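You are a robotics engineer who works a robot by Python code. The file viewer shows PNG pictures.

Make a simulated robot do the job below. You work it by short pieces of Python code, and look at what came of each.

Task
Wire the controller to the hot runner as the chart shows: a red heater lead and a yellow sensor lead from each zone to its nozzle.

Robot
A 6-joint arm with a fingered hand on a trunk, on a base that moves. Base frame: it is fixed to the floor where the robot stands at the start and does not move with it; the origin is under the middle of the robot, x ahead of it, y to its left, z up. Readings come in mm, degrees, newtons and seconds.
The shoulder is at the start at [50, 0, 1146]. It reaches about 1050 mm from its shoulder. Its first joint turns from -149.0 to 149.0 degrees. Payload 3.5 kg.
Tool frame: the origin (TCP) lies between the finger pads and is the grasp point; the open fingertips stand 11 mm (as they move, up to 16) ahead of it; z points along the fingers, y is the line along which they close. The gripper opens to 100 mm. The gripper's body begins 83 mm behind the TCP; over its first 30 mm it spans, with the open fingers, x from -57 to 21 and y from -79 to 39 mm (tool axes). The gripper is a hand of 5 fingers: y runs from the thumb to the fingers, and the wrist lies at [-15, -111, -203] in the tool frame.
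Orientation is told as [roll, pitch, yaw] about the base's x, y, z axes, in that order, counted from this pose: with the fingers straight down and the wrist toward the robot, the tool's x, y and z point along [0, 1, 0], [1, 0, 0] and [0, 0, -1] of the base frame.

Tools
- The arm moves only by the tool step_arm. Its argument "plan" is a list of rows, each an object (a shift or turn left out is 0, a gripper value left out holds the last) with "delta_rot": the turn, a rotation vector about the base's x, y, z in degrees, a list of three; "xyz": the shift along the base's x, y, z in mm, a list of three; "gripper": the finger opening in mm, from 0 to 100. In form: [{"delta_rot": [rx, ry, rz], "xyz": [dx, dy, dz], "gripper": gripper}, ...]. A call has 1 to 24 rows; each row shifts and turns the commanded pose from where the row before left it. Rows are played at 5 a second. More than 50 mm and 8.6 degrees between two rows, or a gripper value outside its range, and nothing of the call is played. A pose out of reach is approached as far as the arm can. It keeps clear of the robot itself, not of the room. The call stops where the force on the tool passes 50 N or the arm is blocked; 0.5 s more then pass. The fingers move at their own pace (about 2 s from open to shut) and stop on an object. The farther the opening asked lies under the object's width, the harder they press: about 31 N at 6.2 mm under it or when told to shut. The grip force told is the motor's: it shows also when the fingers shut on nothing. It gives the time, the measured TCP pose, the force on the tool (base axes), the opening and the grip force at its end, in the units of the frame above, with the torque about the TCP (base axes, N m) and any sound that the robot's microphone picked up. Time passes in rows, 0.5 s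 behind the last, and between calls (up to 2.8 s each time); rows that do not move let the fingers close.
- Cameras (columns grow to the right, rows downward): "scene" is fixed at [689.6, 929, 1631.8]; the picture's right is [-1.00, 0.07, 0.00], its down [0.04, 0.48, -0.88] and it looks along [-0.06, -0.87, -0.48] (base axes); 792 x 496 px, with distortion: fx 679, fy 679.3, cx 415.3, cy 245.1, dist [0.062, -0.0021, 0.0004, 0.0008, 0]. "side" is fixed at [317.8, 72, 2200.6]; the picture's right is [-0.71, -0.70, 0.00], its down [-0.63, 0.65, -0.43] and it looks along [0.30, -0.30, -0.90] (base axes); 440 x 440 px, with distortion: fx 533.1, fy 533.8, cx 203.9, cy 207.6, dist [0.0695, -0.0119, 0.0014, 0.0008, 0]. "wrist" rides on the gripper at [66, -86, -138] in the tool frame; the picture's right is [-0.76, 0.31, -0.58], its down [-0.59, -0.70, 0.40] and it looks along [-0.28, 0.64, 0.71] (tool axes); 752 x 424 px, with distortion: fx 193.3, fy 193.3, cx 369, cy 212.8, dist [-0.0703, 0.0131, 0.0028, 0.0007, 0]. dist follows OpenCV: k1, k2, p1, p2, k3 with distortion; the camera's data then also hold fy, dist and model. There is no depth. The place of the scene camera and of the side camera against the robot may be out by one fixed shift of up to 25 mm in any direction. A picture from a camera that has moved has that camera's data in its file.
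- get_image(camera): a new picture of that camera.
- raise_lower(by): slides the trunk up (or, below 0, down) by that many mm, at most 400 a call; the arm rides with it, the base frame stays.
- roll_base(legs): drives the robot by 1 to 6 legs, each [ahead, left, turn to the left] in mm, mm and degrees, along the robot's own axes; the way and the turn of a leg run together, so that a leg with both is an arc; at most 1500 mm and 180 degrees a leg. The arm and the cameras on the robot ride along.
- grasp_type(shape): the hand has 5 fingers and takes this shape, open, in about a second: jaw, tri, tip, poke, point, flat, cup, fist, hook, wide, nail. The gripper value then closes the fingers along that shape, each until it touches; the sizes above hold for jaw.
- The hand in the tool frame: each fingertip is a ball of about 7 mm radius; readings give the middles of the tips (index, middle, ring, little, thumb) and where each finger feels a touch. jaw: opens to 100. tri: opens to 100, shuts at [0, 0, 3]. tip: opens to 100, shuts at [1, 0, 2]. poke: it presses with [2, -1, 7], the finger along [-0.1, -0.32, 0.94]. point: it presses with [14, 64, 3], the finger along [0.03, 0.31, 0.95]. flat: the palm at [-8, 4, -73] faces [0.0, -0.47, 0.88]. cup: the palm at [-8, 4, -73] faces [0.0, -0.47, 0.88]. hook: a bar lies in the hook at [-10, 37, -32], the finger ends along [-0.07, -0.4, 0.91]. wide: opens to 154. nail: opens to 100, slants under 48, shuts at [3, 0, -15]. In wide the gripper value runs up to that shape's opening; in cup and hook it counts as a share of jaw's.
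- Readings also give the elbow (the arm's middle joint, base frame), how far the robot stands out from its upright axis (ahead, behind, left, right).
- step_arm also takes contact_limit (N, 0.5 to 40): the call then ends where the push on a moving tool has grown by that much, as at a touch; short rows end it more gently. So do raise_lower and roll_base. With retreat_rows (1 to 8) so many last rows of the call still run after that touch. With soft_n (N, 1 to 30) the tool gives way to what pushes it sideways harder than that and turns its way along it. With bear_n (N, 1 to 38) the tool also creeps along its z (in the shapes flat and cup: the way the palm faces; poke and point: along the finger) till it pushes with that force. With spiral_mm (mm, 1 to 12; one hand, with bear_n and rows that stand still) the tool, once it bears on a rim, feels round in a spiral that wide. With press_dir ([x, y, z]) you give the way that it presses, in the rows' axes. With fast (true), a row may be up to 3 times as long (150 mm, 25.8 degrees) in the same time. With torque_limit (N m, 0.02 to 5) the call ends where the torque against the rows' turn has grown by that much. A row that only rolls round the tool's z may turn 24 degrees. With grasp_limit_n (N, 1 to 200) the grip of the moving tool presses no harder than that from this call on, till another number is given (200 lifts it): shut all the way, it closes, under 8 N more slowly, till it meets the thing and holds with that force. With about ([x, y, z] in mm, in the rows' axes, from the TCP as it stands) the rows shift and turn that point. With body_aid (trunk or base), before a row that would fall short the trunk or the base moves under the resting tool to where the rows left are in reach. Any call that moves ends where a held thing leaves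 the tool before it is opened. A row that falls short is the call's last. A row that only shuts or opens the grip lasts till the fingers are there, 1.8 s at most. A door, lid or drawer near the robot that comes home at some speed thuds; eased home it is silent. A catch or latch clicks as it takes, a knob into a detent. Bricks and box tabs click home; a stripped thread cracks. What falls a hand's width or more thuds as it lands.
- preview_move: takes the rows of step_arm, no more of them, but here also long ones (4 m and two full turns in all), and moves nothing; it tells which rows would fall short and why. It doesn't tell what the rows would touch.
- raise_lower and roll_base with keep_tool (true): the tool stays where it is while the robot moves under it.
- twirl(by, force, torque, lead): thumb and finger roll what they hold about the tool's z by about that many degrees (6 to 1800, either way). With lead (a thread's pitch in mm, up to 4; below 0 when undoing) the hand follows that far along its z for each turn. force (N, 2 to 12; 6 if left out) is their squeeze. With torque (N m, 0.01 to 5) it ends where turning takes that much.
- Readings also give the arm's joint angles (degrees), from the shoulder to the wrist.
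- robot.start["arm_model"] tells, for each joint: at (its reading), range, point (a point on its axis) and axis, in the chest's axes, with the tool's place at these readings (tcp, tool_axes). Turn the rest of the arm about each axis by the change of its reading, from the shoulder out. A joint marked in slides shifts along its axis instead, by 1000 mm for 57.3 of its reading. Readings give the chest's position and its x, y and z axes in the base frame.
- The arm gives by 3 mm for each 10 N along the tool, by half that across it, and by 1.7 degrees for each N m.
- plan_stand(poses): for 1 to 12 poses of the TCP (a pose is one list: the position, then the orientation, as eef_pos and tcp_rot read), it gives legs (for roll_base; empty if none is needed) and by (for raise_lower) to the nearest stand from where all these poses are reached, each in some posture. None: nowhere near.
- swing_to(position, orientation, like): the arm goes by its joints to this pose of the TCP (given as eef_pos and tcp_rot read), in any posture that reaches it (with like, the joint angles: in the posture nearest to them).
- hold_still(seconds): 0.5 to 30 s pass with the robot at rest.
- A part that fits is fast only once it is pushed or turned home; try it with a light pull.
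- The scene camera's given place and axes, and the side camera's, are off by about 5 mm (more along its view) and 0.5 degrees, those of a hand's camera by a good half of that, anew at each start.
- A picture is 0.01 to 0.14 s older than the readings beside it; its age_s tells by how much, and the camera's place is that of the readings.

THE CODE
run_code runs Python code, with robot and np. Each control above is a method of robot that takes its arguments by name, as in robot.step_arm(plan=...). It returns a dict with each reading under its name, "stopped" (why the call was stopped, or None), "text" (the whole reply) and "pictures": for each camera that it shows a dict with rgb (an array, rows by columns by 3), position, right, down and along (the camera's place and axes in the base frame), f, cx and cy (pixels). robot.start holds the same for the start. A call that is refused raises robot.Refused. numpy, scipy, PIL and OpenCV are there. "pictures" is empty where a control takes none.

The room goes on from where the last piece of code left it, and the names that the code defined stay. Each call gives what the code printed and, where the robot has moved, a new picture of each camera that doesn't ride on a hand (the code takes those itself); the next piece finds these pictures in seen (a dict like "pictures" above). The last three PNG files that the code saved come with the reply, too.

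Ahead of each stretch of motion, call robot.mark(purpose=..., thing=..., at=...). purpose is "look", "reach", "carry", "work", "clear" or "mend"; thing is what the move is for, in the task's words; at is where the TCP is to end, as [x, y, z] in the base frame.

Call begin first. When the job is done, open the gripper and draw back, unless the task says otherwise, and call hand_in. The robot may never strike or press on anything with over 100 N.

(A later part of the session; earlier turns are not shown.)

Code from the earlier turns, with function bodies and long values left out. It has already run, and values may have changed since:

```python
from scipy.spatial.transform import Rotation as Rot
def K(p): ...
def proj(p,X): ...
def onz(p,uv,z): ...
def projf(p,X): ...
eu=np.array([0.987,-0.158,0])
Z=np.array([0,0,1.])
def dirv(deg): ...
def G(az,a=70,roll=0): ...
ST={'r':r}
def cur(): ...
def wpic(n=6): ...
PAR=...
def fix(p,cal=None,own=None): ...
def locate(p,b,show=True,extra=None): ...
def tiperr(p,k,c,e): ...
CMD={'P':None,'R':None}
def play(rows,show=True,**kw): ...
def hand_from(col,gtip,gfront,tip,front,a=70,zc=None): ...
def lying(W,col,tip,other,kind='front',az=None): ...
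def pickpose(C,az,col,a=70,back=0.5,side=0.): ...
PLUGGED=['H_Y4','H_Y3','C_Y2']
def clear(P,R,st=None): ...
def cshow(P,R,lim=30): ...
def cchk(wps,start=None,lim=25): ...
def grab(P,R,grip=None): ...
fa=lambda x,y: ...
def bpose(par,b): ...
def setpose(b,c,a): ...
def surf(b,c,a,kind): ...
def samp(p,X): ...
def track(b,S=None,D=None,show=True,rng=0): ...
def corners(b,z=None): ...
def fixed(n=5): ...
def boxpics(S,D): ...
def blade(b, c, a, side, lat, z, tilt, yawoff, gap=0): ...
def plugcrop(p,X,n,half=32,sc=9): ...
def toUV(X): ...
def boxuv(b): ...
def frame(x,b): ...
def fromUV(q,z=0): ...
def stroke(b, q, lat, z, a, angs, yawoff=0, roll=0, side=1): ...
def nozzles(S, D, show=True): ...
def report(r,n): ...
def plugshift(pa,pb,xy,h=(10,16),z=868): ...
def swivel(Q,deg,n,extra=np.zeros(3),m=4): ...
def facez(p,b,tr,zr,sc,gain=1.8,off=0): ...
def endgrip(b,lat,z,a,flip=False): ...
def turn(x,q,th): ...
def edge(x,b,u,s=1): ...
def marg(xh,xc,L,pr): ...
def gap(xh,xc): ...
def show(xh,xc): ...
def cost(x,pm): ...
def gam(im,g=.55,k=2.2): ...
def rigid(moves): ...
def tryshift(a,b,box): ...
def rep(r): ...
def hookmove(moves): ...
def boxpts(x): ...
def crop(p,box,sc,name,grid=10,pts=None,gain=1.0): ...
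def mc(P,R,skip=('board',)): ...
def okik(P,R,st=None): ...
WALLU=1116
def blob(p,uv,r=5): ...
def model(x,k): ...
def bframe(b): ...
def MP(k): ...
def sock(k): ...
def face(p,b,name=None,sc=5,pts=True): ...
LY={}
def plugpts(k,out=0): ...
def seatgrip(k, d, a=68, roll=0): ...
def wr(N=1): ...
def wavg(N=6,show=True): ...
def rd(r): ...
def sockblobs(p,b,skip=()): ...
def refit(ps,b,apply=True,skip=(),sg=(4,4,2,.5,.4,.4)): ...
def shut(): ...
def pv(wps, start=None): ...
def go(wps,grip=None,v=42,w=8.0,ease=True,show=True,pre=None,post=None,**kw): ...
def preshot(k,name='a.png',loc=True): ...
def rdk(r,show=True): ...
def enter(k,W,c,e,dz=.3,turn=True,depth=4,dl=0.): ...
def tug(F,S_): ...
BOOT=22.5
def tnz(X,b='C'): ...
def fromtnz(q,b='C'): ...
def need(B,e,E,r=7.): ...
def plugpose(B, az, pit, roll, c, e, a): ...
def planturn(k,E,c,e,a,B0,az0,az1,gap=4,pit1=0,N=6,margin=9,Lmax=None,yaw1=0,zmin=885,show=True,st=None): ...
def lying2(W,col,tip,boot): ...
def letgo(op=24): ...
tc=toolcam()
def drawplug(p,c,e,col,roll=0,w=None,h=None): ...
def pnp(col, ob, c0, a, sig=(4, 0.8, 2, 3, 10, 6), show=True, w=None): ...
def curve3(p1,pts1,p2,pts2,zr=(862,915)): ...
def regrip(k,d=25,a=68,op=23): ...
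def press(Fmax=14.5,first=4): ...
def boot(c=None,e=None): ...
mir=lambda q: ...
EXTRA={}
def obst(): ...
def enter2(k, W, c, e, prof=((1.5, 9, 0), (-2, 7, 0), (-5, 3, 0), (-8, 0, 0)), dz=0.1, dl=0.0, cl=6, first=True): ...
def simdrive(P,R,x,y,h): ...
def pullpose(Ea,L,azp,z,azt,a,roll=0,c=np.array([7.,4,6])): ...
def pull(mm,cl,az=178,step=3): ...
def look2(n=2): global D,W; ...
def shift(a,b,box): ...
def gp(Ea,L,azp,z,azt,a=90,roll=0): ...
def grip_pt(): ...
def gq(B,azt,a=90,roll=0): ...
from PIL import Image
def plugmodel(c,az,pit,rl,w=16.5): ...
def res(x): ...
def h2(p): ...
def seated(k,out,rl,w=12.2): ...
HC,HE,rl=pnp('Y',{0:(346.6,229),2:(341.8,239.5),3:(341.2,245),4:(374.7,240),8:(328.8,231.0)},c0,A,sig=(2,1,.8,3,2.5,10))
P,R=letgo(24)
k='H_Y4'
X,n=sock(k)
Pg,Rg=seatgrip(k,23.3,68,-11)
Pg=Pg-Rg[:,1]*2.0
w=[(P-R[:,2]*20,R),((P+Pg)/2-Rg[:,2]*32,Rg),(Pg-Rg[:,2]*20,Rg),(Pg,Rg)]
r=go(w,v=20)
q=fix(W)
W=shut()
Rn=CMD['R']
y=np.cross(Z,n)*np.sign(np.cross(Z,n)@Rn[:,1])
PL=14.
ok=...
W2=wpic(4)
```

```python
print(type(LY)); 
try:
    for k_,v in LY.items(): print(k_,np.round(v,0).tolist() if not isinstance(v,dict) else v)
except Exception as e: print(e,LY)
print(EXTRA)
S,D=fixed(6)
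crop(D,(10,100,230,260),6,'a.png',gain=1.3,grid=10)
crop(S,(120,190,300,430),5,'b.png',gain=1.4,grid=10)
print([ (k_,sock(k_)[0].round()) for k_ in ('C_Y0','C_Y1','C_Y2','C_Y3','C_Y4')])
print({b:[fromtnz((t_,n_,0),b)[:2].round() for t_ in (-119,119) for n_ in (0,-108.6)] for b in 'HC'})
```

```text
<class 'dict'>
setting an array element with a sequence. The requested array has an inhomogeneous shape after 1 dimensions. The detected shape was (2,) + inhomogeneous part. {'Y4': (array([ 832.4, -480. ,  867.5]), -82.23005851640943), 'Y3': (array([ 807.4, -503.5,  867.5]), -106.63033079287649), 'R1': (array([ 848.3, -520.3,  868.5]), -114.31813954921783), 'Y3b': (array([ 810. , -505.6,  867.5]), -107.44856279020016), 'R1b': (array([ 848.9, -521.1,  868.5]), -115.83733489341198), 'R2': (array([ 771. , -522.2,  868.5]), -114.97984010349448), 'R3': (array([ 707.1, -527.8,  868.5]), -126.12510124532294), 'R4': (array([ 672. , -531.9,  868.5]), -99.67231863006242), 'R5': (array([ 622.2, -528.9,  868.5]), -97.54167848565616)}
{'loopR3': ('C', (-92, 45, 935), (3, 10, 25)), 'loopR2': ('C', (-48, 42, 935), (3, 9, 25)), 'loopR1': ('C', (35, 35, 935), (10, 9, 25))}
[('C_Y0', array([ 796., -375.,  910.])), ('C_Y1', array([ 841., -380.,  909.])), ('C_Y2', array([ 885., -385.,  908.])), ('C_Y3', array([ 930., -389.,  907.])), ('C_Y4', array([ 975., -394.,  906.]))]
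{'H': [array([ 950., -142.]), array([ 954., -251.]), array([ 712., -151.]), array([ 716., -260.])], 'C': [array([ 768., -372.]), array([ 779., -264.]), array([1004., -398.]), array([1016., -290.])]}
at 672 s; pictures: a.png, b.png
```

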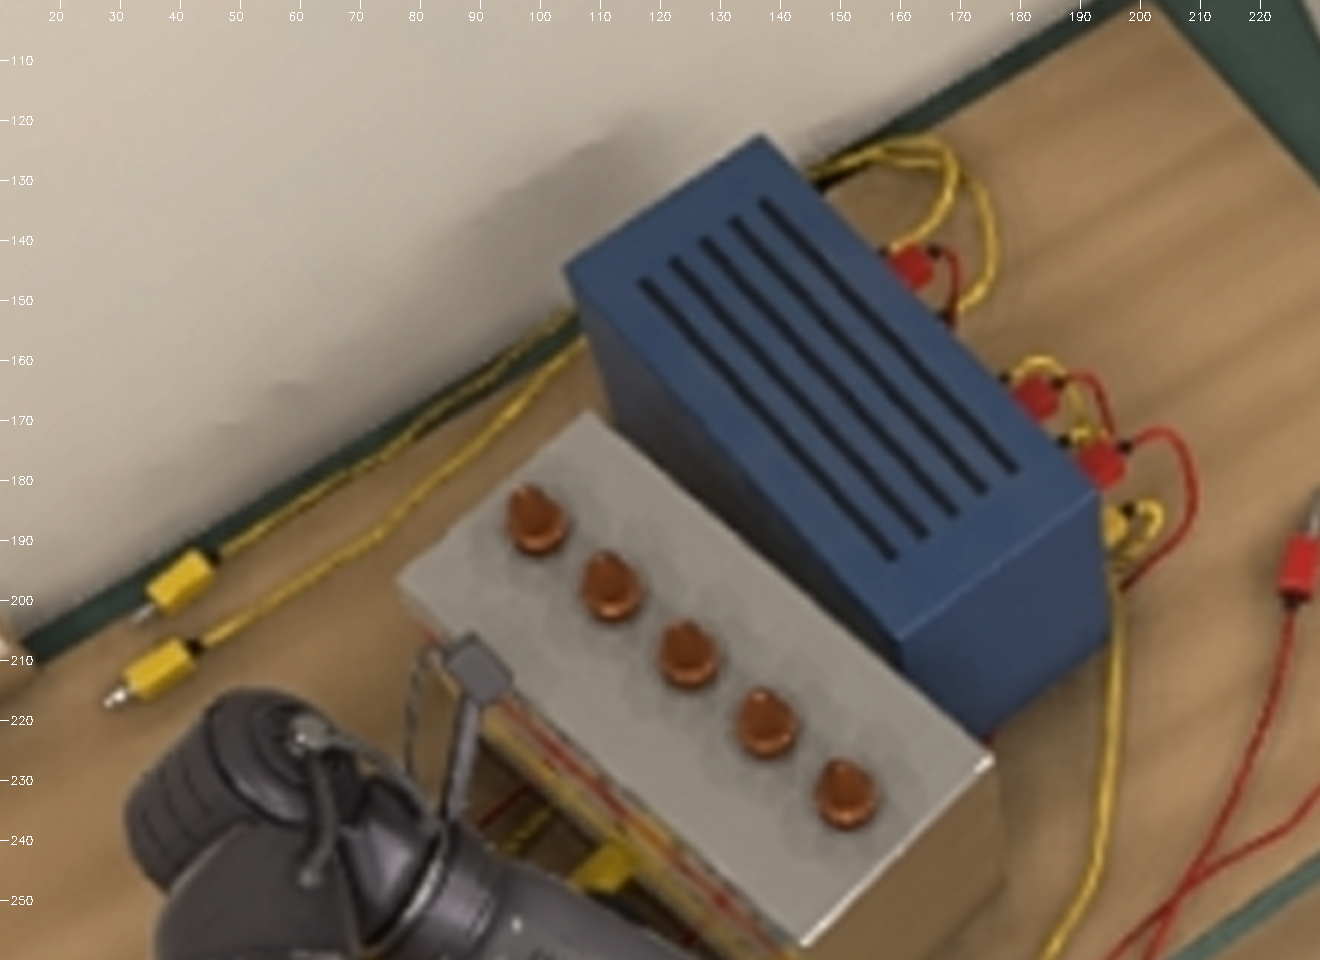

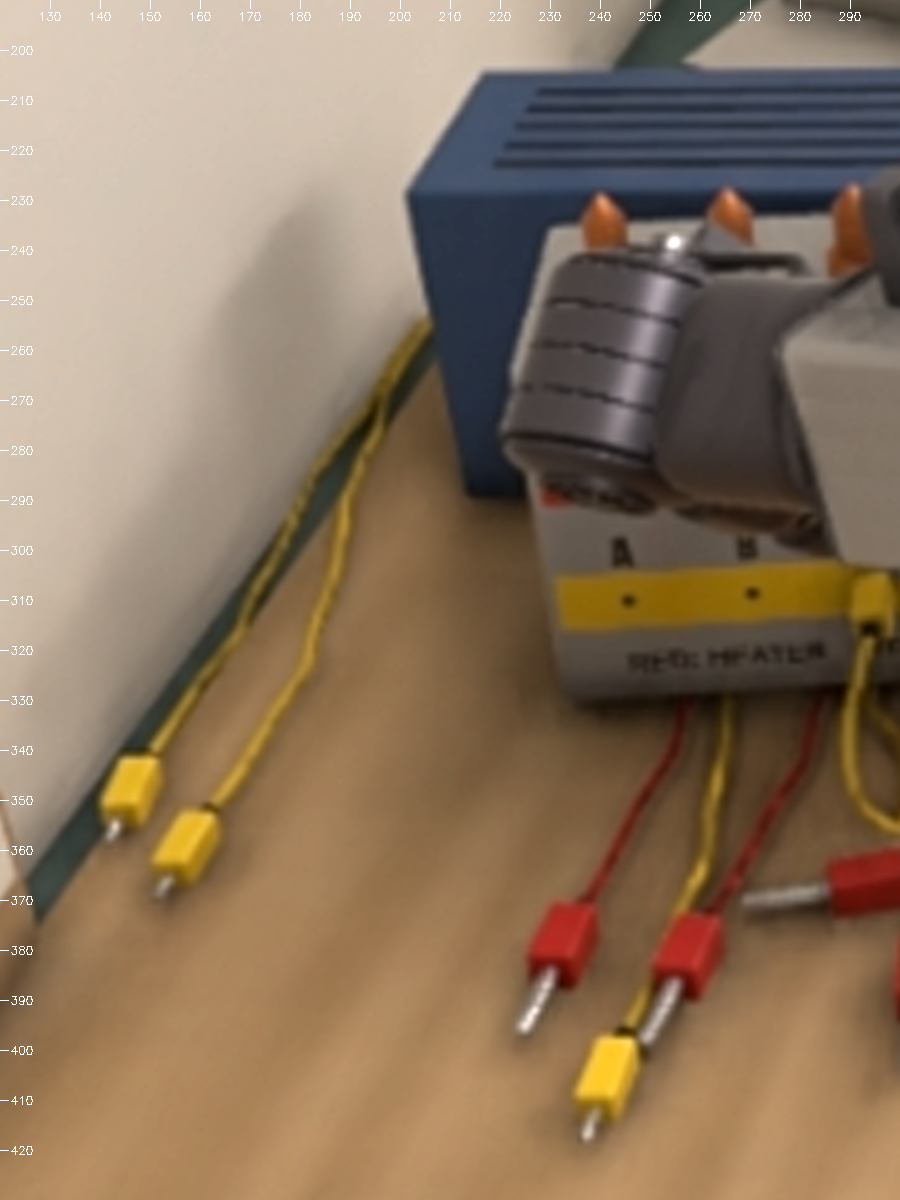

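```python
Dq=fix(D);Sq=fix(S)
def tr(pl):
    X=np.array([onz(Dq,[p[:2]],p[2])[0] for p in pl]);return X,np.linalg.norm(np.diff(X,axis=0),axis=1).sum()
X_,L_=tr([(158,141.5,906),(163,139.5,904),(167,135.5,899),(169,130,892),(168,125.5,885),(164,123,878),(157,124.3,870),(145,129,863),(106,157,861),(95,169,862),(75,187,862),(44,207.5,866)]);print(X_.round(),L_)
X_,L_=tr([(168.5,152.5,907),(173,150,905),(175.5,146,901),(175.5,138,893),(171,129.5,882),(161,125.5,868),(145,129,861),(104,153,859),(78,174,860),(46.5,193,866)]);print(X_.round(),L_)
print(proj(Dq,[sock('C_Y4')[0]+sock('C_Y4')[1]*36.5,sock('C_Y3')[0]+sock('C_Y4')[1]*36.5]))
print('Y1 plug',onz(Dq,[(32,203.5),(46.5,193)],866),onz(Sq,[(142.3,357.5),(150,340)],866))
print('Y2 plug',onz(Dq,[(27.5,218),(44,207.5)],866),onz(Sq,[(152,369),(162.5,350.5)],866))
print(WALLU,eu)
```

```text
[[ 973. -434.  906.]
 [ 969. -450.  904.]
 [ 973. -469.  899.]
 [ 986. -489.  892.]
 [1004. -501.  885.]
 [1022. -502.  878.]
 [1038. -487.  870.]
 [1055. -454.  863.]
 [1066. -310.  861.]
 [1057. -261.  862.]
 [1053. -184.  862.]
 [1062.  -83.  866.]] 536.4531981209147
[[ 925. -429.  907.]
 [ 923. -445.  905.]
 [ 930. -461.  901.]
 [ 953. -483.  893.]
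 [ 989. -498.  882.]
 [1027. -493.  868.]
 [1056. -454.  861.]
 [1081. -315.  859.]
 [1080. -217.  860.]
 [1092. -116.  866.]] 538.9379604330542
[[157.6 142.8]
 [167.3 153.2]]
Y1 plug [[1094.9  -67.9  866. ]
 [1092.4 -115.9  866. ]] [[1093.3  -71.4  866. ]
 [1093.7 -121.7  866. ]]
Y2 plug [[1068.5  -32.4  866. ]
 [1061.9  -83.2  866. ]] [[1068.   -38.2  866. ]
 [1063.2  -88.6  866. ]]
1116 [ 1.  -0.2  0. ]
at 672 s; pictures: none, as the robot has not moved
```

```python
C=np.array([903.0,67.0,867]);az=82.;A=72
Pk,Rk=pickpose(C,az,'Y',A,back=3);Ph=Pk+Z*25
P,R=cur();n=sock('H_Y4')[1]
w=[(P-R[:,2]*24,R),(np.array([790,-88,958.]),G(-62,70,-5)),(np.array([858,-30,955.]),G(-10,72)),(np.array([897,25,935.]),G(42,72)),(Ph,Rk)]
ok=cchk(w,start=(P,R));print(pv(w))
if ok:
    robot.mark(purpose='clear',thing='yellow sensor plug in E',at=w[0][0].tolist())
    letgo(24)
    robot.mark(purpose='reach',thing='yellow sensor plug of zone 2',at=Pk.tolist())
    r=go(w,v=34)
    W=wpic(5);q=fix(W);e_=dirv(az)
    crop(W,(290,190,410,300),9,'a.png',gain=1.5,pts=proj(q,[C+e_*28,C+e_*14,C-e_*22.5]));print(r['fingertips'])
```

```text
rows 23 ok min [ -38.3   77.7  494.7  -44.8 -109.3  -35.9] max [-27.8  83.3 653.9  36.9 -40.3 149.4]
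clearance {'H': (16, 'thumb', 0), 'H_Y4': (12, 'curl', 0)}
(True, 'every row is in reach')
t 677.8 pos [902.2, 62.0, 896.2] rpy [18.0, -0.1, -7.9] F [-0.4, 0.6, 0.3] w 23.5 0.1 q [-27.4, 77.6, 0.0, 4.0, 37.2, -54.4, -36.5]  
    joints allow a turn about the tool's z of: [150.0, -110.0] | stops so far: 1, the hardest at 51 N
[[-0.4, 19.6, 4.0], [-9.5, -11.8, -32.9], [-22.8, -16.8, -41.6], [-32.9, -15.7, -49.8], [0.2, -19.5, 3.5]]
at 678 s; pictures: scene, side, a.png
```

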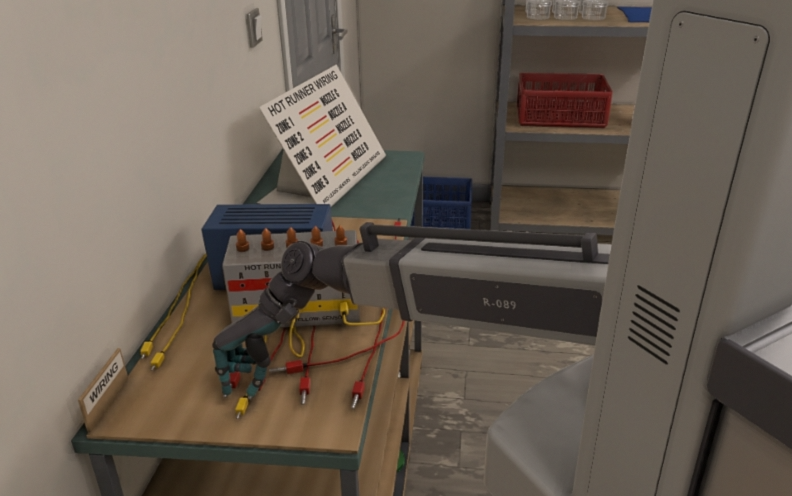

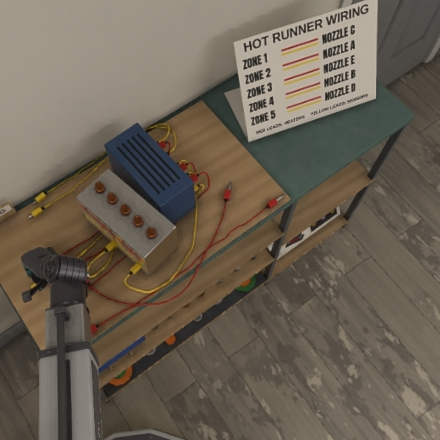

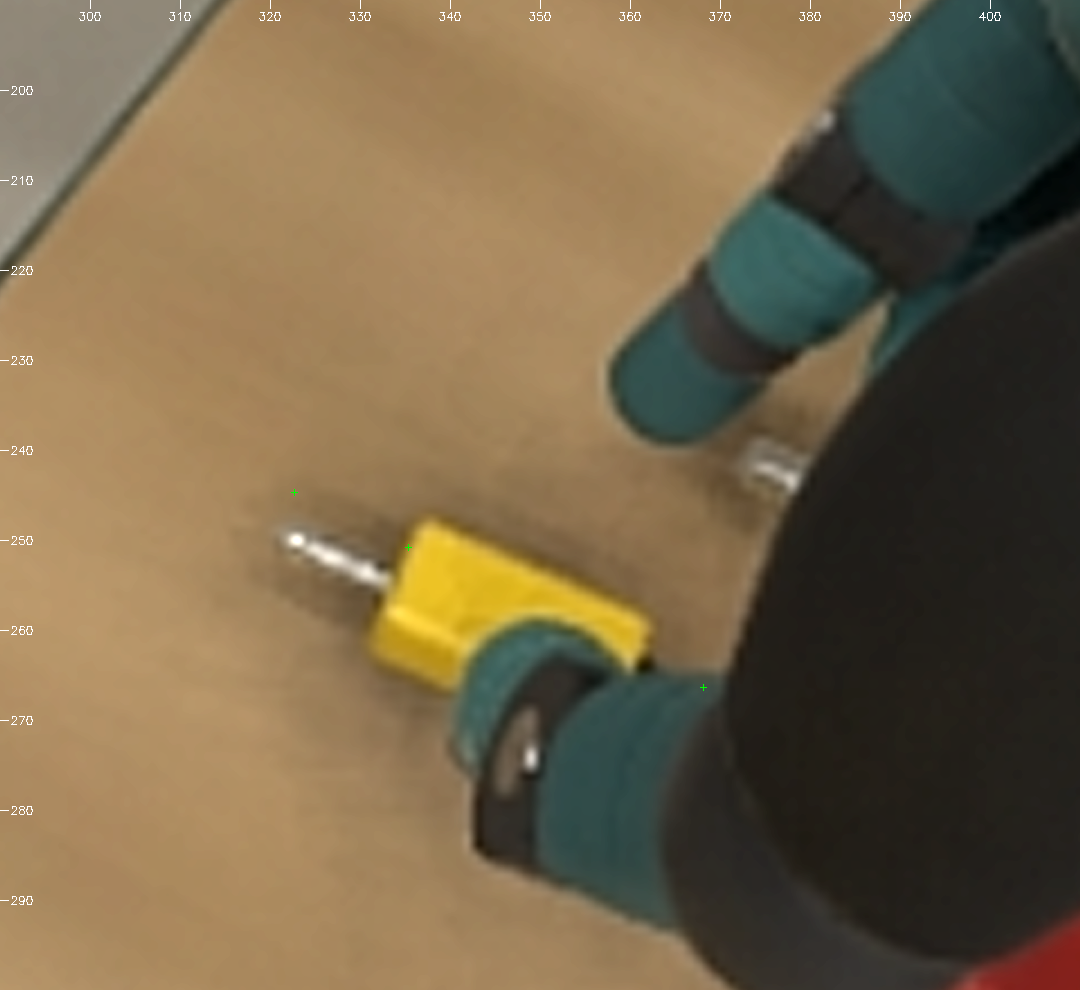

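```python
C,az=lying(W,'Y',(321.3,249.4),(334.0,255.4))
print('R1 tip',onz(q,[(372.5,241)],868))
S,D=fixed(3);print('scene',onz(fix(S),[(237.3,418),(246,395)],866),'R2 tip',onz(fix(S),[(248.7,399)],868))
Pk,Rk=pickpose(C,az,'Y',A,back=3.5);print(Pk,cur()[0])
Image.fromarray(np.clip(W['rgb']*1.3,0,255).astype('uint8')).resize((1504,848),Image.LANCZOS).save('c.png')
```

```text
plug [897.7  66.7 867.5] az 82.4 len 13.7
R1 tip [[929.2  45.7 868. ]]
scene [[902.9  93.5 866. ]
 [897.3  41.1 866. ]] R2 tip [[890.9  53.4 868. ]]
[897.1  62.1 873.2] [902.2  62.  896.2]
at 678 s; pictures: c.png
```

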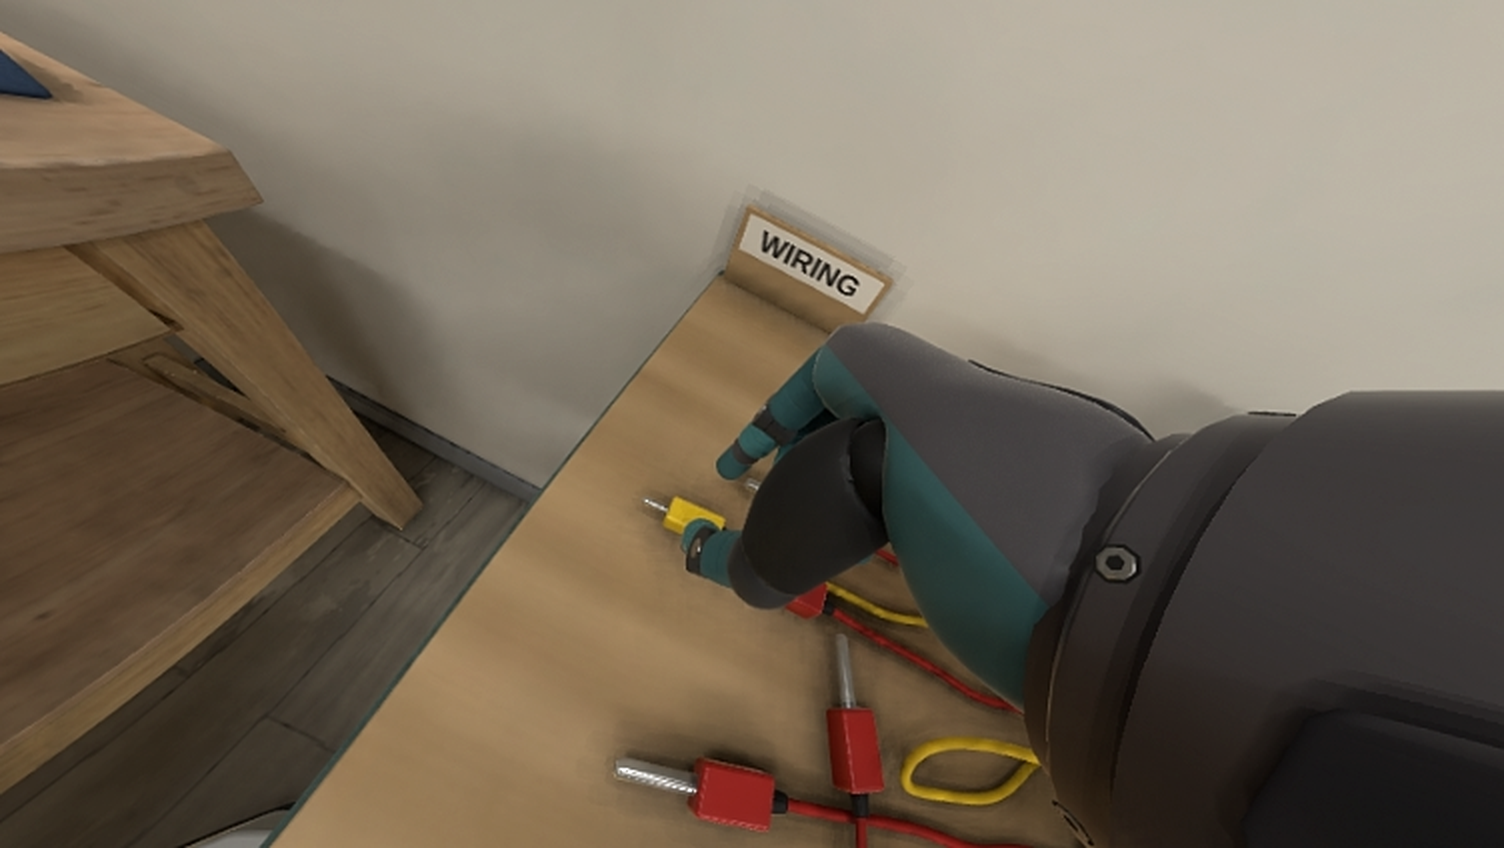

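```python
Pk,Rk=pickpose(C+[0.8,0,0],az,'Y',A,back=3.2)
Pk=Pk-Rk[:,1]*0.0
r=go([(Pk+Z*8,Rk),(Pk,Rk)],v=9,ease=False)
W=shut();crop(W,(302,205,382,260),14,'a.png',gain=1.5)
```

```text
t 678.8 pos [897.8, 62.6, 872.5] rpy [18.1, 0.0, -7.5] F [0.4, -0.7, 0.7] w 23.5 0.1 q [-27.1, 75.0, 0.0, 4.2, 38.6, -52.8, -39.0]  
    joints allow a turn about the tool's z of: [160.0, -110.0] | stops so far: 1, the hardest at 51 N
t 680.4 pos [897.9, 62.6, 872.8] rpy [17.9, 0.1, -7.5] F [-0.1, 0.2, 0.5] w 6.7 30.7 q [-27.1, 75.0, 0.0, 4.2, 38.5, -52.8, -39.0]  
    mean force: [-0.02, 0.39, 0.14] | touch: [[0.5, 9.0, 3.1], -, -, -, [-0.1, -4.5, 2.8]] | joints allow a turn about the tool's z of: [160.0, -110.0] | stops so far: 1, the hardest at 51 N
[[1.1, 13.1, 2.7], [-8.7, -12.2, -33.7], [-23.6, -18.1, -42.7], [-32.5, -17.1, -50.7], [0.0, -8.9, 3.4]]
at 680 s; pictures: scene, side, a.png
```

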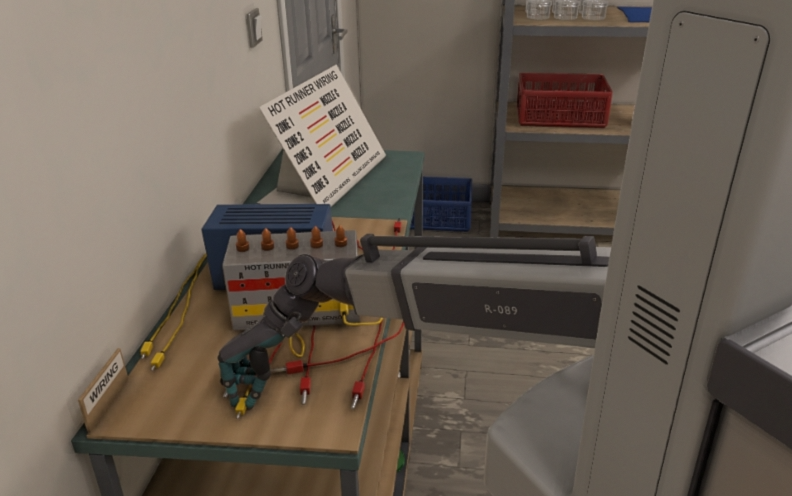

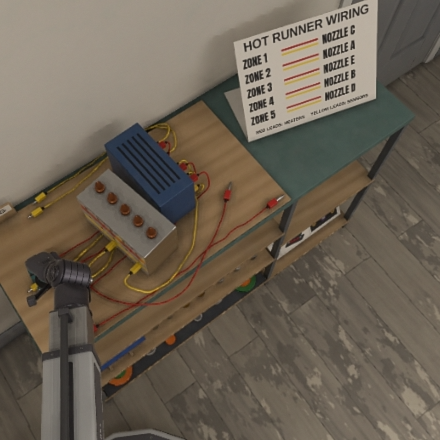

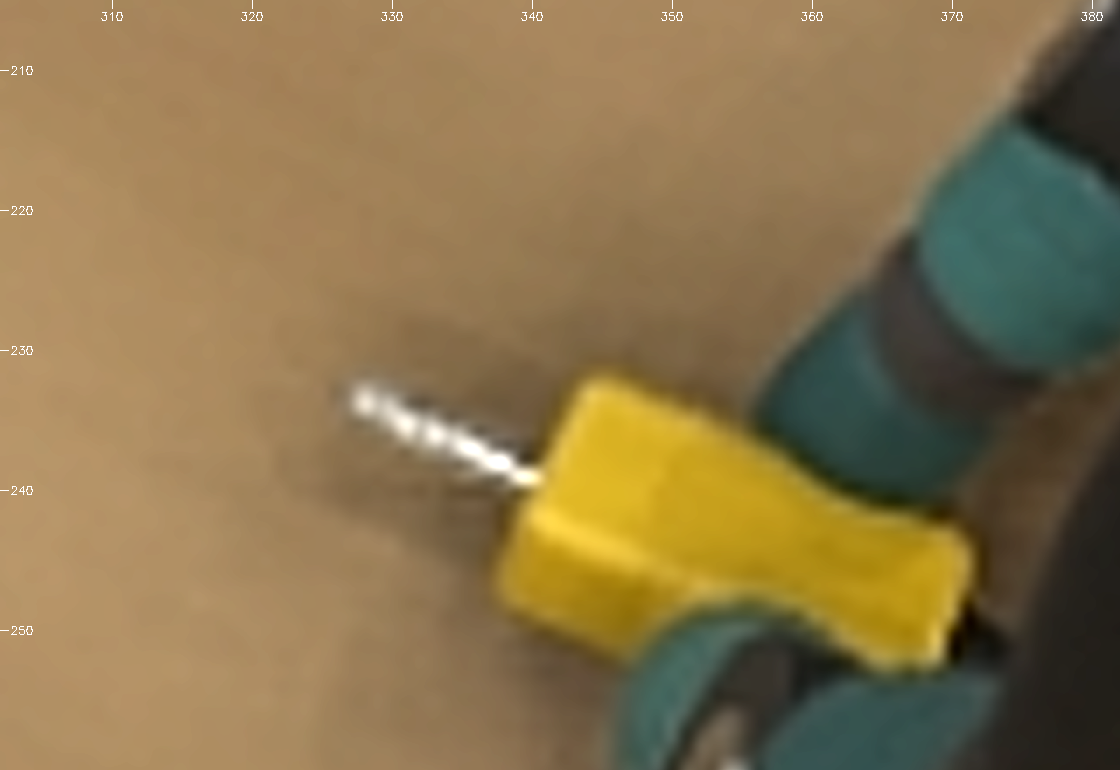

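```python
GT,GF=(326.6,233.2),(340.3,239.7)
HC,HE=hand_from('Y',GT,GF,GT,GF,A)
pnp('Y',{0:(343.8,231.6),2:(339.2,241.8),3:(337.3,247.8),4:(371.8,243.2),6:(369,253.2),8:GT},HC,A)
k='H_Y0';E=fromtnz((-60,0,862),'H');B0=boot();print(tnz(B0,'H'))
w=planturn(k,E,HC,HE,A,B0,az,PAR['Ha']-180,gap=5,N=6,Lmax=178,zmin=895)
cchk(w[1:])
```

```text
c0 [2.8 1.4 6. ] len 13.6 finger mid y 2.0999999999999996
fwd,lat,up,yaw,pitch [ 0.  -0.  -0.1 -0.2 -0.1] res [-0.3 -0.2  0.4  0.2] c [2.6 1.7 6.5] tip [29.2  1.6 15.2]
fwd,lat,up,yaw,pitch,roll [ 0.2  0.9 -0.4 -0.4 -3.1  3.8] sd [0.2 0.6 1.1 1.3 2.2 2.9] res [ 1.2 -2.1 -0.4 -0.5 -1.3  1.7  1.4 -1.1 -0.6  1.7 -0.3  0.5] c [2.6 2.6 6.9] tip [28.7  2.4 17. ]
[-73.2 188.4 867.5]
az   82 boot [-73. 188. 868.] pit 0 roll 0 need 189 board -1 [-27.  75. 554.  38. -53. -38.]
az   58 boot [-76. 169. 895.] pit 0 roll 0 need 173 board 26 [-30.  77. 526.  22. -41.  -5.]
az   34 boot [-78. 150. 912.] pit 0 roll -0 need 161 board 43 [-35.  79. 522.  -7. -39.  39.]
az    9 boot [-81. 131. 921.] pit 0 roll -0 need 148 board 52 [-38.  81. 545. -29. -49.  76.]
az  -15 boot [-83. 112. 924.] pit 0 roll -0 need 135 board 55 [-41.  82. 591. -39. -65. 102.]
az  -39 boot [-86.  93. 921.] pit 0 roll -0 need 121 board 52 [-41.  82. 651. -41. -82. 121.]
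az  -64 boot [-88.  74. 916.] pit 0 roll -0 need 106 H 27 [-40.  82. 714. -38. -96. 138.]
az  -88 boot [-91.  56. 908.] pit 0 roll 0 need 90 H 4 [ -37.   82.  774.  -32. -109.  156.]
rows 23 ok min [ -41.2   75.1  520.5  -41.1 -108.6  -38.6] max [-27.4  82.5 774.5  38.2 -38.1 155.5]
clearance {'board': (17, 'thumb', 0)}
at 680 s; pictures: none, as the robot has not moved
```

```python
tv=np.cross(Z,sock(k)[1]);bul=[0,-12,-38,-56,-58,-44,-18,0]
w2=[(p+tv*b_,R_) for (p,R_),b_ in zip(w,bul)]
print([round(need(p+R_@(HC-HE*BOOT),R_@HE,E)) for p,R_ in w2])
ok=cchk(w2[1:])
robot.mark(purpose='carry',thing='yellow sensor plug of zone 2 to nozzle A',at=w2[-1][0].tolist())
if ok:
    r=go(w2[1:])
    W=preshot(k)
    crop(W,(302,205,382,260),14,'b.png',gain=1.7,pts=np.vstack([projf(tc,drawplug(None,HC,HE,'Y'))[8:10],proj(fix(W),sock(k)[0])]))
```

```text
[189, 175, 169, 164, 154, 135, 111, 90]
rows 23 ok min [ -43.    75.1  535.6  -41.1 -108.6  -38.6] max [-27.4  82.7 774.5  38.2 -38.5 155.5]
clearance {'board': (17, 'thumb', 0)}
t 685.5 pos [921.3, -106.7, 913.4] rpy [18.4, -0.2, -178.2] F [0.3, -0.8, -0.5] w 5.9 31.0 q [-36.4, 82.4, 0.0, 16.8, -31.7, -108.4, 155.7]  
    touch: [[1.0, 9.4, 2.5], -, -, -, [-0.3, -3.2, 2.9]] | joints allow a turn about the tool's z of: [20.0, -320.0] | stops so far: 1, the hardest at 51 N
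Traceback (most recent call last):
  File "code325", line 7, in <module>
    r=go(w2[1:])
  File "code171", line 15, in go
    r=play((pre or [])+rows+(post or []),show,**kw)
  File "code30", line 14, in play
    P,R=cur();g=.4;CMD['P']=CMD['P']+g*(P-CMD['P']);CMD['R']=Rot.from_rotvec(g*Rot.from_matrix(R@CMD['R'].T).as_rotvec()).as_matrix()@CMD['R']
                                                                               ~~~~~~~~~~~~~~~^^^^^^^^^^^^^^
ValueError: Expected `matrix` to have shape (3, 3) or (N, 3, 3), got (3,)
at 685 s; pictures: scene, side
```

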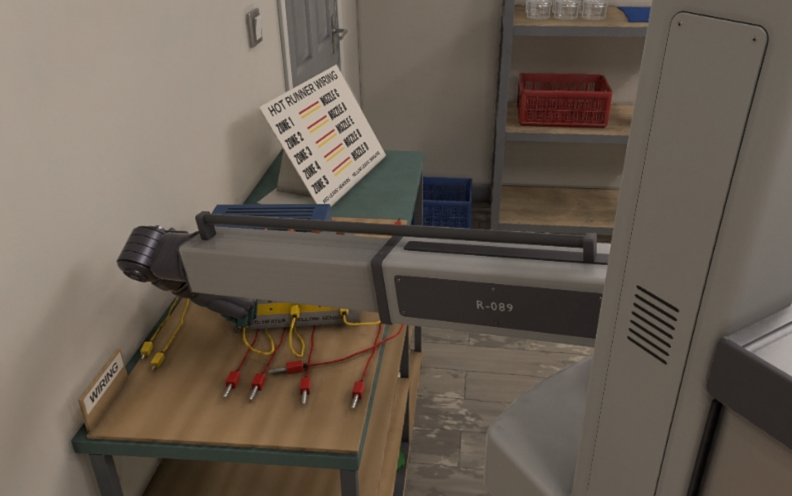

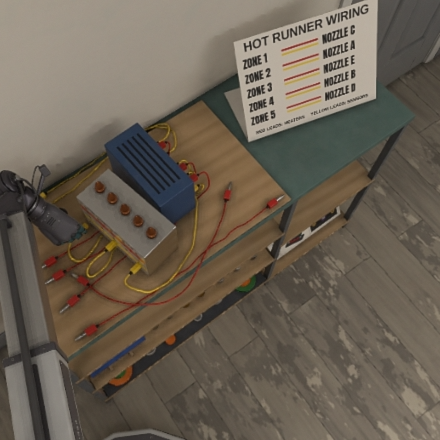

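```python
import types,builtins,dis
used={}
def names(co):
    s={i.argval for i in dis.get_instructions(co) if i.opname in('LOAD_GLOBAL','LOAD_NAME')}
    for c_ in co.co_consts:
        if isinstance(c_,types.CodeType): s|=names(c_)
    return s
core='G go path play chk cchk clear obst _obst0 pickpose shut hand_from planturn preshot enter enter2 press tug letgo regrip wpic fixed crop _crop0 lying lying2 pnp drive simdrive ik stand cur upd sync need boot Rtool locate refit face sock MP bframe toolpose toolcam fix proj projf ray onz tri inhand plugpose drawplug rdk tiperr pv avg sockblobs tnz fromtnz seatgrip setpose bpose'.split()
for f_ in core:
    for nm in names(globals()[f_].__code__):
        if nm in globals() and not callable(globals()[nm]) and not isinstance(globals()[nm],types.ModuleType): used.setdefault(nm,[]).append(f_)
for nm,v in used.items(): print(nm,np.shape(globals()[nm]) if not isinstance(globals()[nm],(dict,list)) else type(globals()[nm]).__name__,v[:5])
```

```text
Z (3,) ['G', 'clear', 'obst', '_obst0', 'planturn']
CMD dict ['go', 'play', 'cchk', 'shut', 'enter']
robot <function Robot.__getattr__.<locals>.call at 0x7f6016fb7c40> ['play', 'enter', 'enter2', 'drive', 'pv']
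HP (71, 3) ['clear', 'planturn']
WR (3,) ['clear', 'planturn', 'ik']
HN list ['clear']
HRAD (71,) ['clear', 'planturn']
EXTRA dict ['obst']
PAR dict ['obst', '_obst0', 'hand_from', 'lying', 'lying2']
ev (3,) ['_obst0']
WALLU () ['_obst0']
eu (3,) ['_obst0']
PLUGGED list ['_obst0', 'sockblobs']
ST dict ['shut', 'hand_from', 'preshot', 'enter', 'enter2']
HALF () ['hand_from', 'enter', 'enter2', 'regrip', 'lying']
TIPL dict ['hand_from', 'planturn', 'enter', 'enter2', 'regrip']
BOOT () ['planturn', 'lying2', 'boot', 'plugpose', 'drawplug']
PICS list ['wpic', 'toolcam']
tc dict ['pnp']
R00 (3, 3) ['ik']
HC (3,) ['boot']
HE (3,) ['boot']
B0 (3,) ['Rtool']
HM (424, 752) ['locate', 'sockblobs']
REF dict ['locate']
C0 dict ['refit']
MOUNT dict ['toolcam']
CAL dict ['fix']
at 685 s; pictures: none, as the robot has not moved
```

```python
def Rtool(rpy,_B=np.array([[0,1,0],[1,0,0],[0,0,-1.]]).T): return Rot.from_euler('xyz',rpy,degrees=True).as_matrix()@_B
P,R=cur();print(P,CMD['P'],np.degrees(Rot.from_matrix(R@CMD['R'].T).as_rotvec()))
W=preshot(k)
crop(W,(302,205,382,260),14,'b.png',gain=1.7,pts=np.vstack([projf(tc,drawplug(None,HC,HE,'Y'))[8:10],proj(fix(W),sock(k)[0])]))
tiperr(W,k,HC,HE)
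```

```text
[ 921.3 -106.7  913.4] [ 921.7 -106.1  913.5] [-0.3  0.2 -0.2]
own [0.62, -0.31, 0.34, 0.23, 0.09, 0.12] corr 0.79
[[1.1, 13.1, 2.7], [-7.8, -15.8, -48.5], [-23.2, -19.0, -55.3], [-31.7, -17.0, -62.8], [0.0, -7.1, 2.2]]
H_Y0 tip: right 0.47 up -1.09 gap 2.73 | axis right 0.0 up -0.0 deg
at 685 s; pictures: a.png, b.png
```

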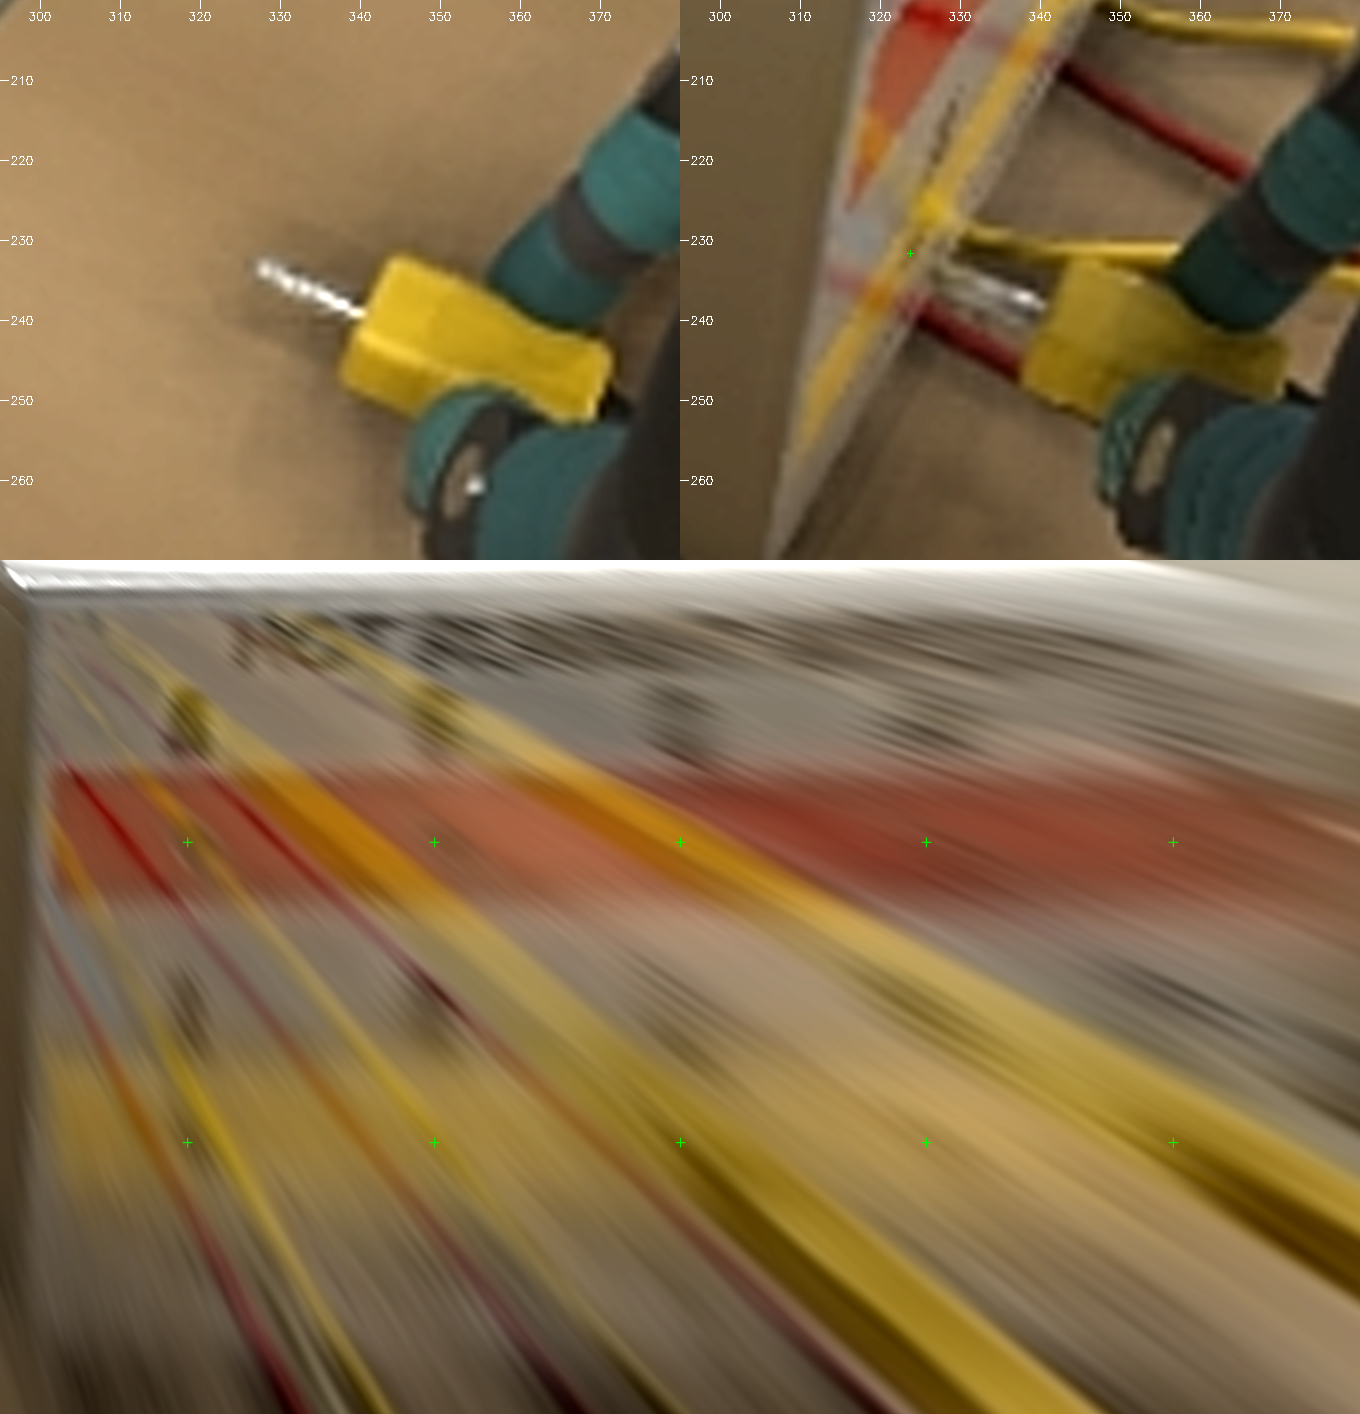

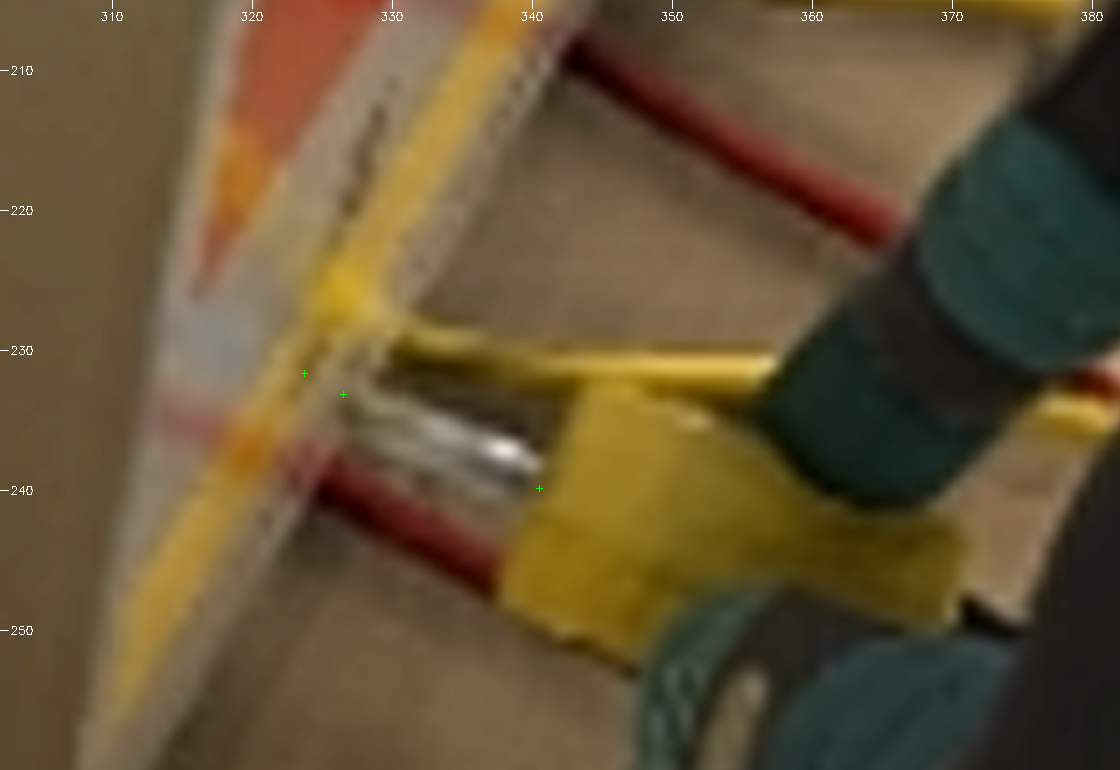

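```python
ok=enter(k,W,HC,HE,dz=0.8,dl=0.0,turn=True)
print(ok)
if ok:
    ok,F,S_=press();print(ok,F,S_)
    if ok: print('holds',tug(F,S_))
W=wpic(4);crop(W,(302,195,392,275),10,'a.png',gain=1.6)
```

```text
H_Y0 tip: right 0.47 up -1.09 gap 2.73 | axis right 0.0 up -0.0 deg
depth 3.9 axial 2.3 side 1.2 up 0.0 yaw@pin -0.007 tips [1.2, 13.6, 3.0] [-1.4, -7.4, 2.2] [] 
True
depth 11.7 axial 4.7 side -1.1 up -1.2 yaw@pin -0.049 tips [0.3, 15.8, 2.5] [0.0, -4.6, 1.6] [] STOP
depth 13.1 axial 13.1 side 3.8 up -1.0 yaw@pin -0.027 tips [0.3, 15.8, 2.5] [-1.5, -3.5, 0.7] [] 
depth 14.3 axial 16.9 side 4.2 up -1.2 yaw@pin -0.067 tips [-0.5, 17.0, 4.4] [-1.1, -2.8, 1.5] [] 
False 16.86789418890084 4.169456194330265
at 690 s; pictures: scene, side, a.png
```

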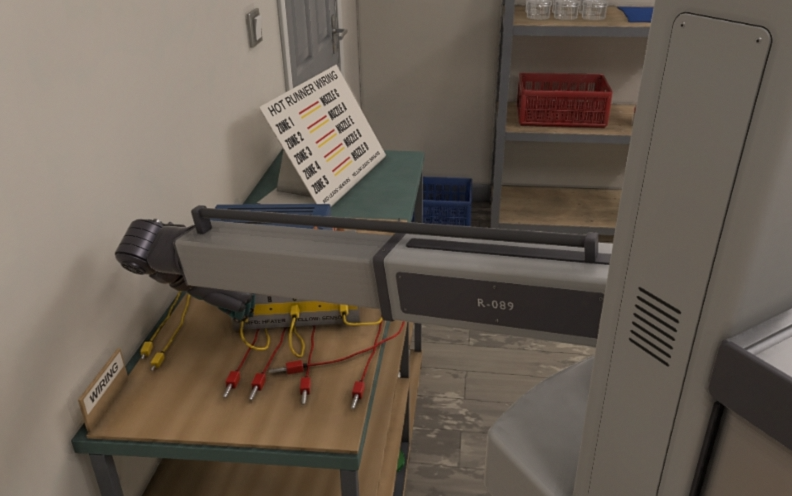

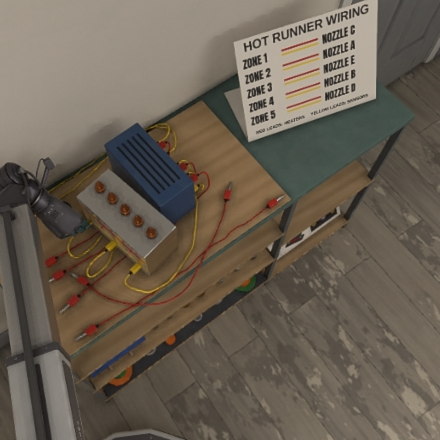

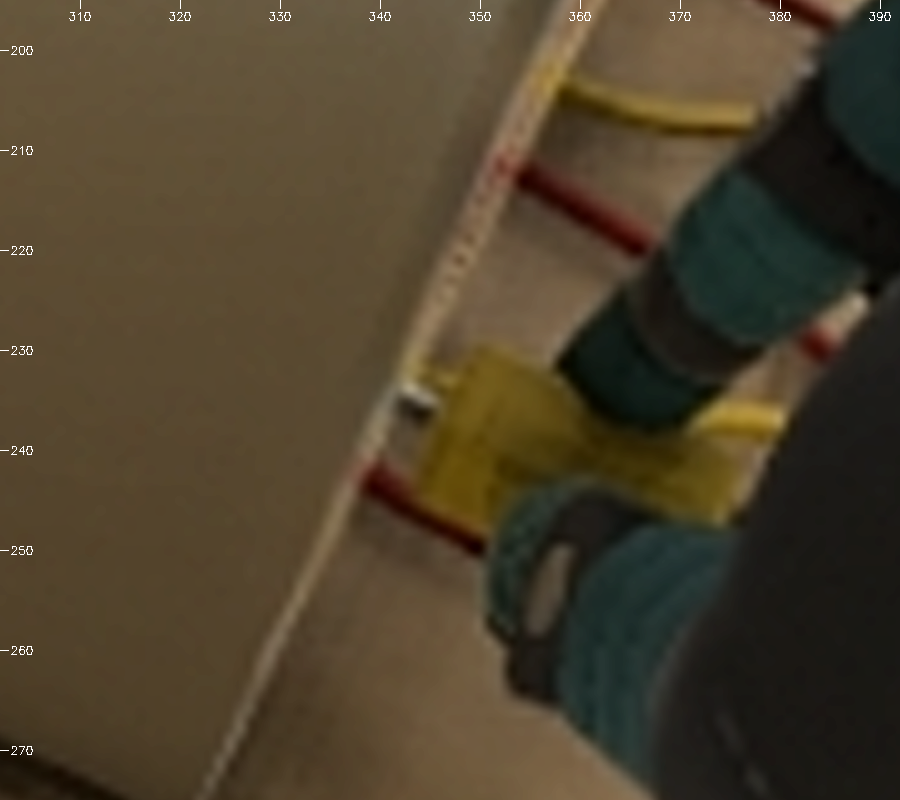

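```python
r=ST['r'];print(r['text'])
X,n=sock(k);t_=np.cross(Z,n);F=np.array(r['force']);M=np.array(r['moment']);P,R=cur()
for d_ in (0,-5,-10):
    Mx=M+np.cross((P-(X+n*d_))/1000,F);print(d_,'about socket: pitch(t) %.3f yaw %.3f roll %.3f'%(Mx@t_,Mx[2],Mx@n))
print(tnz(P,'H'),tnz(CMD['P'],'H'),tnz(X,'H'))
```

```text
t: 689.8
eef_pos: [927.2, -122.9, 915.7]
tcp_rot: [17.8, -0.3, -178.6]
force: [-4.8, 16.7, -1.2]
moment: [0.06, 0.02, -0.18]
grip_width: 9.4
grasp_force: 31.2
shape: tip
fingertips: [[-0.5, 17.0, 4.4], [-8.2, -15.0, -48.6], [-23.2, -19.0, -55.3], [-31.7, -17.0, -62.8], [-1.1, -2.8, 1.5]]
touch: [[-0.3, 14.4, 3.0], -, -, -, [-1.6, 1.3, 1.3]]
joint angles: [-35.3, 82.7, 0.0, 17.7, -31.8, -108.8, 154.6]
elbow: [946.7, -1.8, 1118.3]
joints allow a turn about the tool's z of: [20.0, -320.0]
trunk travel left (down, up): [-699.0, 11.0]
robot x, y, heading: [316.8, 350.2, -61.9]
stands out: [786.0, 334.0, 517.0, 310.0]
chest position: [314.1, 351.6, 1202.5]
chest axes: [[0.4716, -0.8818, 0.002], [0.8818, 0.4716, -0.0019], [0.0007, 0.0026, 1.0]]
stops so far: 1, the hardest at 51 N
0 about socket: pitch(t) 0.091 yaw 0.009 roll -0.006
-5 about socket: pitch(t) 0.097 yaw 0.030 roll -0.006
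-10 about socket: pitch(t) 0.103 yaw 0.050 roll -0.006
[-96.8  20.  915.7] [-97.4  15.5 914.2] [-90.6   0.  908.1]
at 690 s; pictures: none, as the robot has not moved
```

```python
r=play([{'xyz':[0,0,-1.3]},{'xyz':[0,0,-1.2]},{}],show=False);F,S_,My,dep=rdk(r)
def pitchM(r,k):
    X,n=sock(k);t_=np.cross(Z,n);F=np.array(r['force']);M=np.array(r['moment'])+np.cross((np.array(r['eef_pos'])-X)/1000,F);return round(M@t_,3),round(M[2],3)
print(pitchM(r,k))
W=wpic(4);crop(W,(302,195,392,275),10,'a.png',gain=1.6)
```

```text
depth 19.5 axial 5.5 side 3.3 up 0.4 yaw@pin -0.001 tips [-0.5, 17.0, 4.4] [-2.6, -1.7, 0.3] ['heard: snap'] 
(np.float64(0.012), np.float64(0.0))
at 691 s; pictures: scene, side, a.png
```

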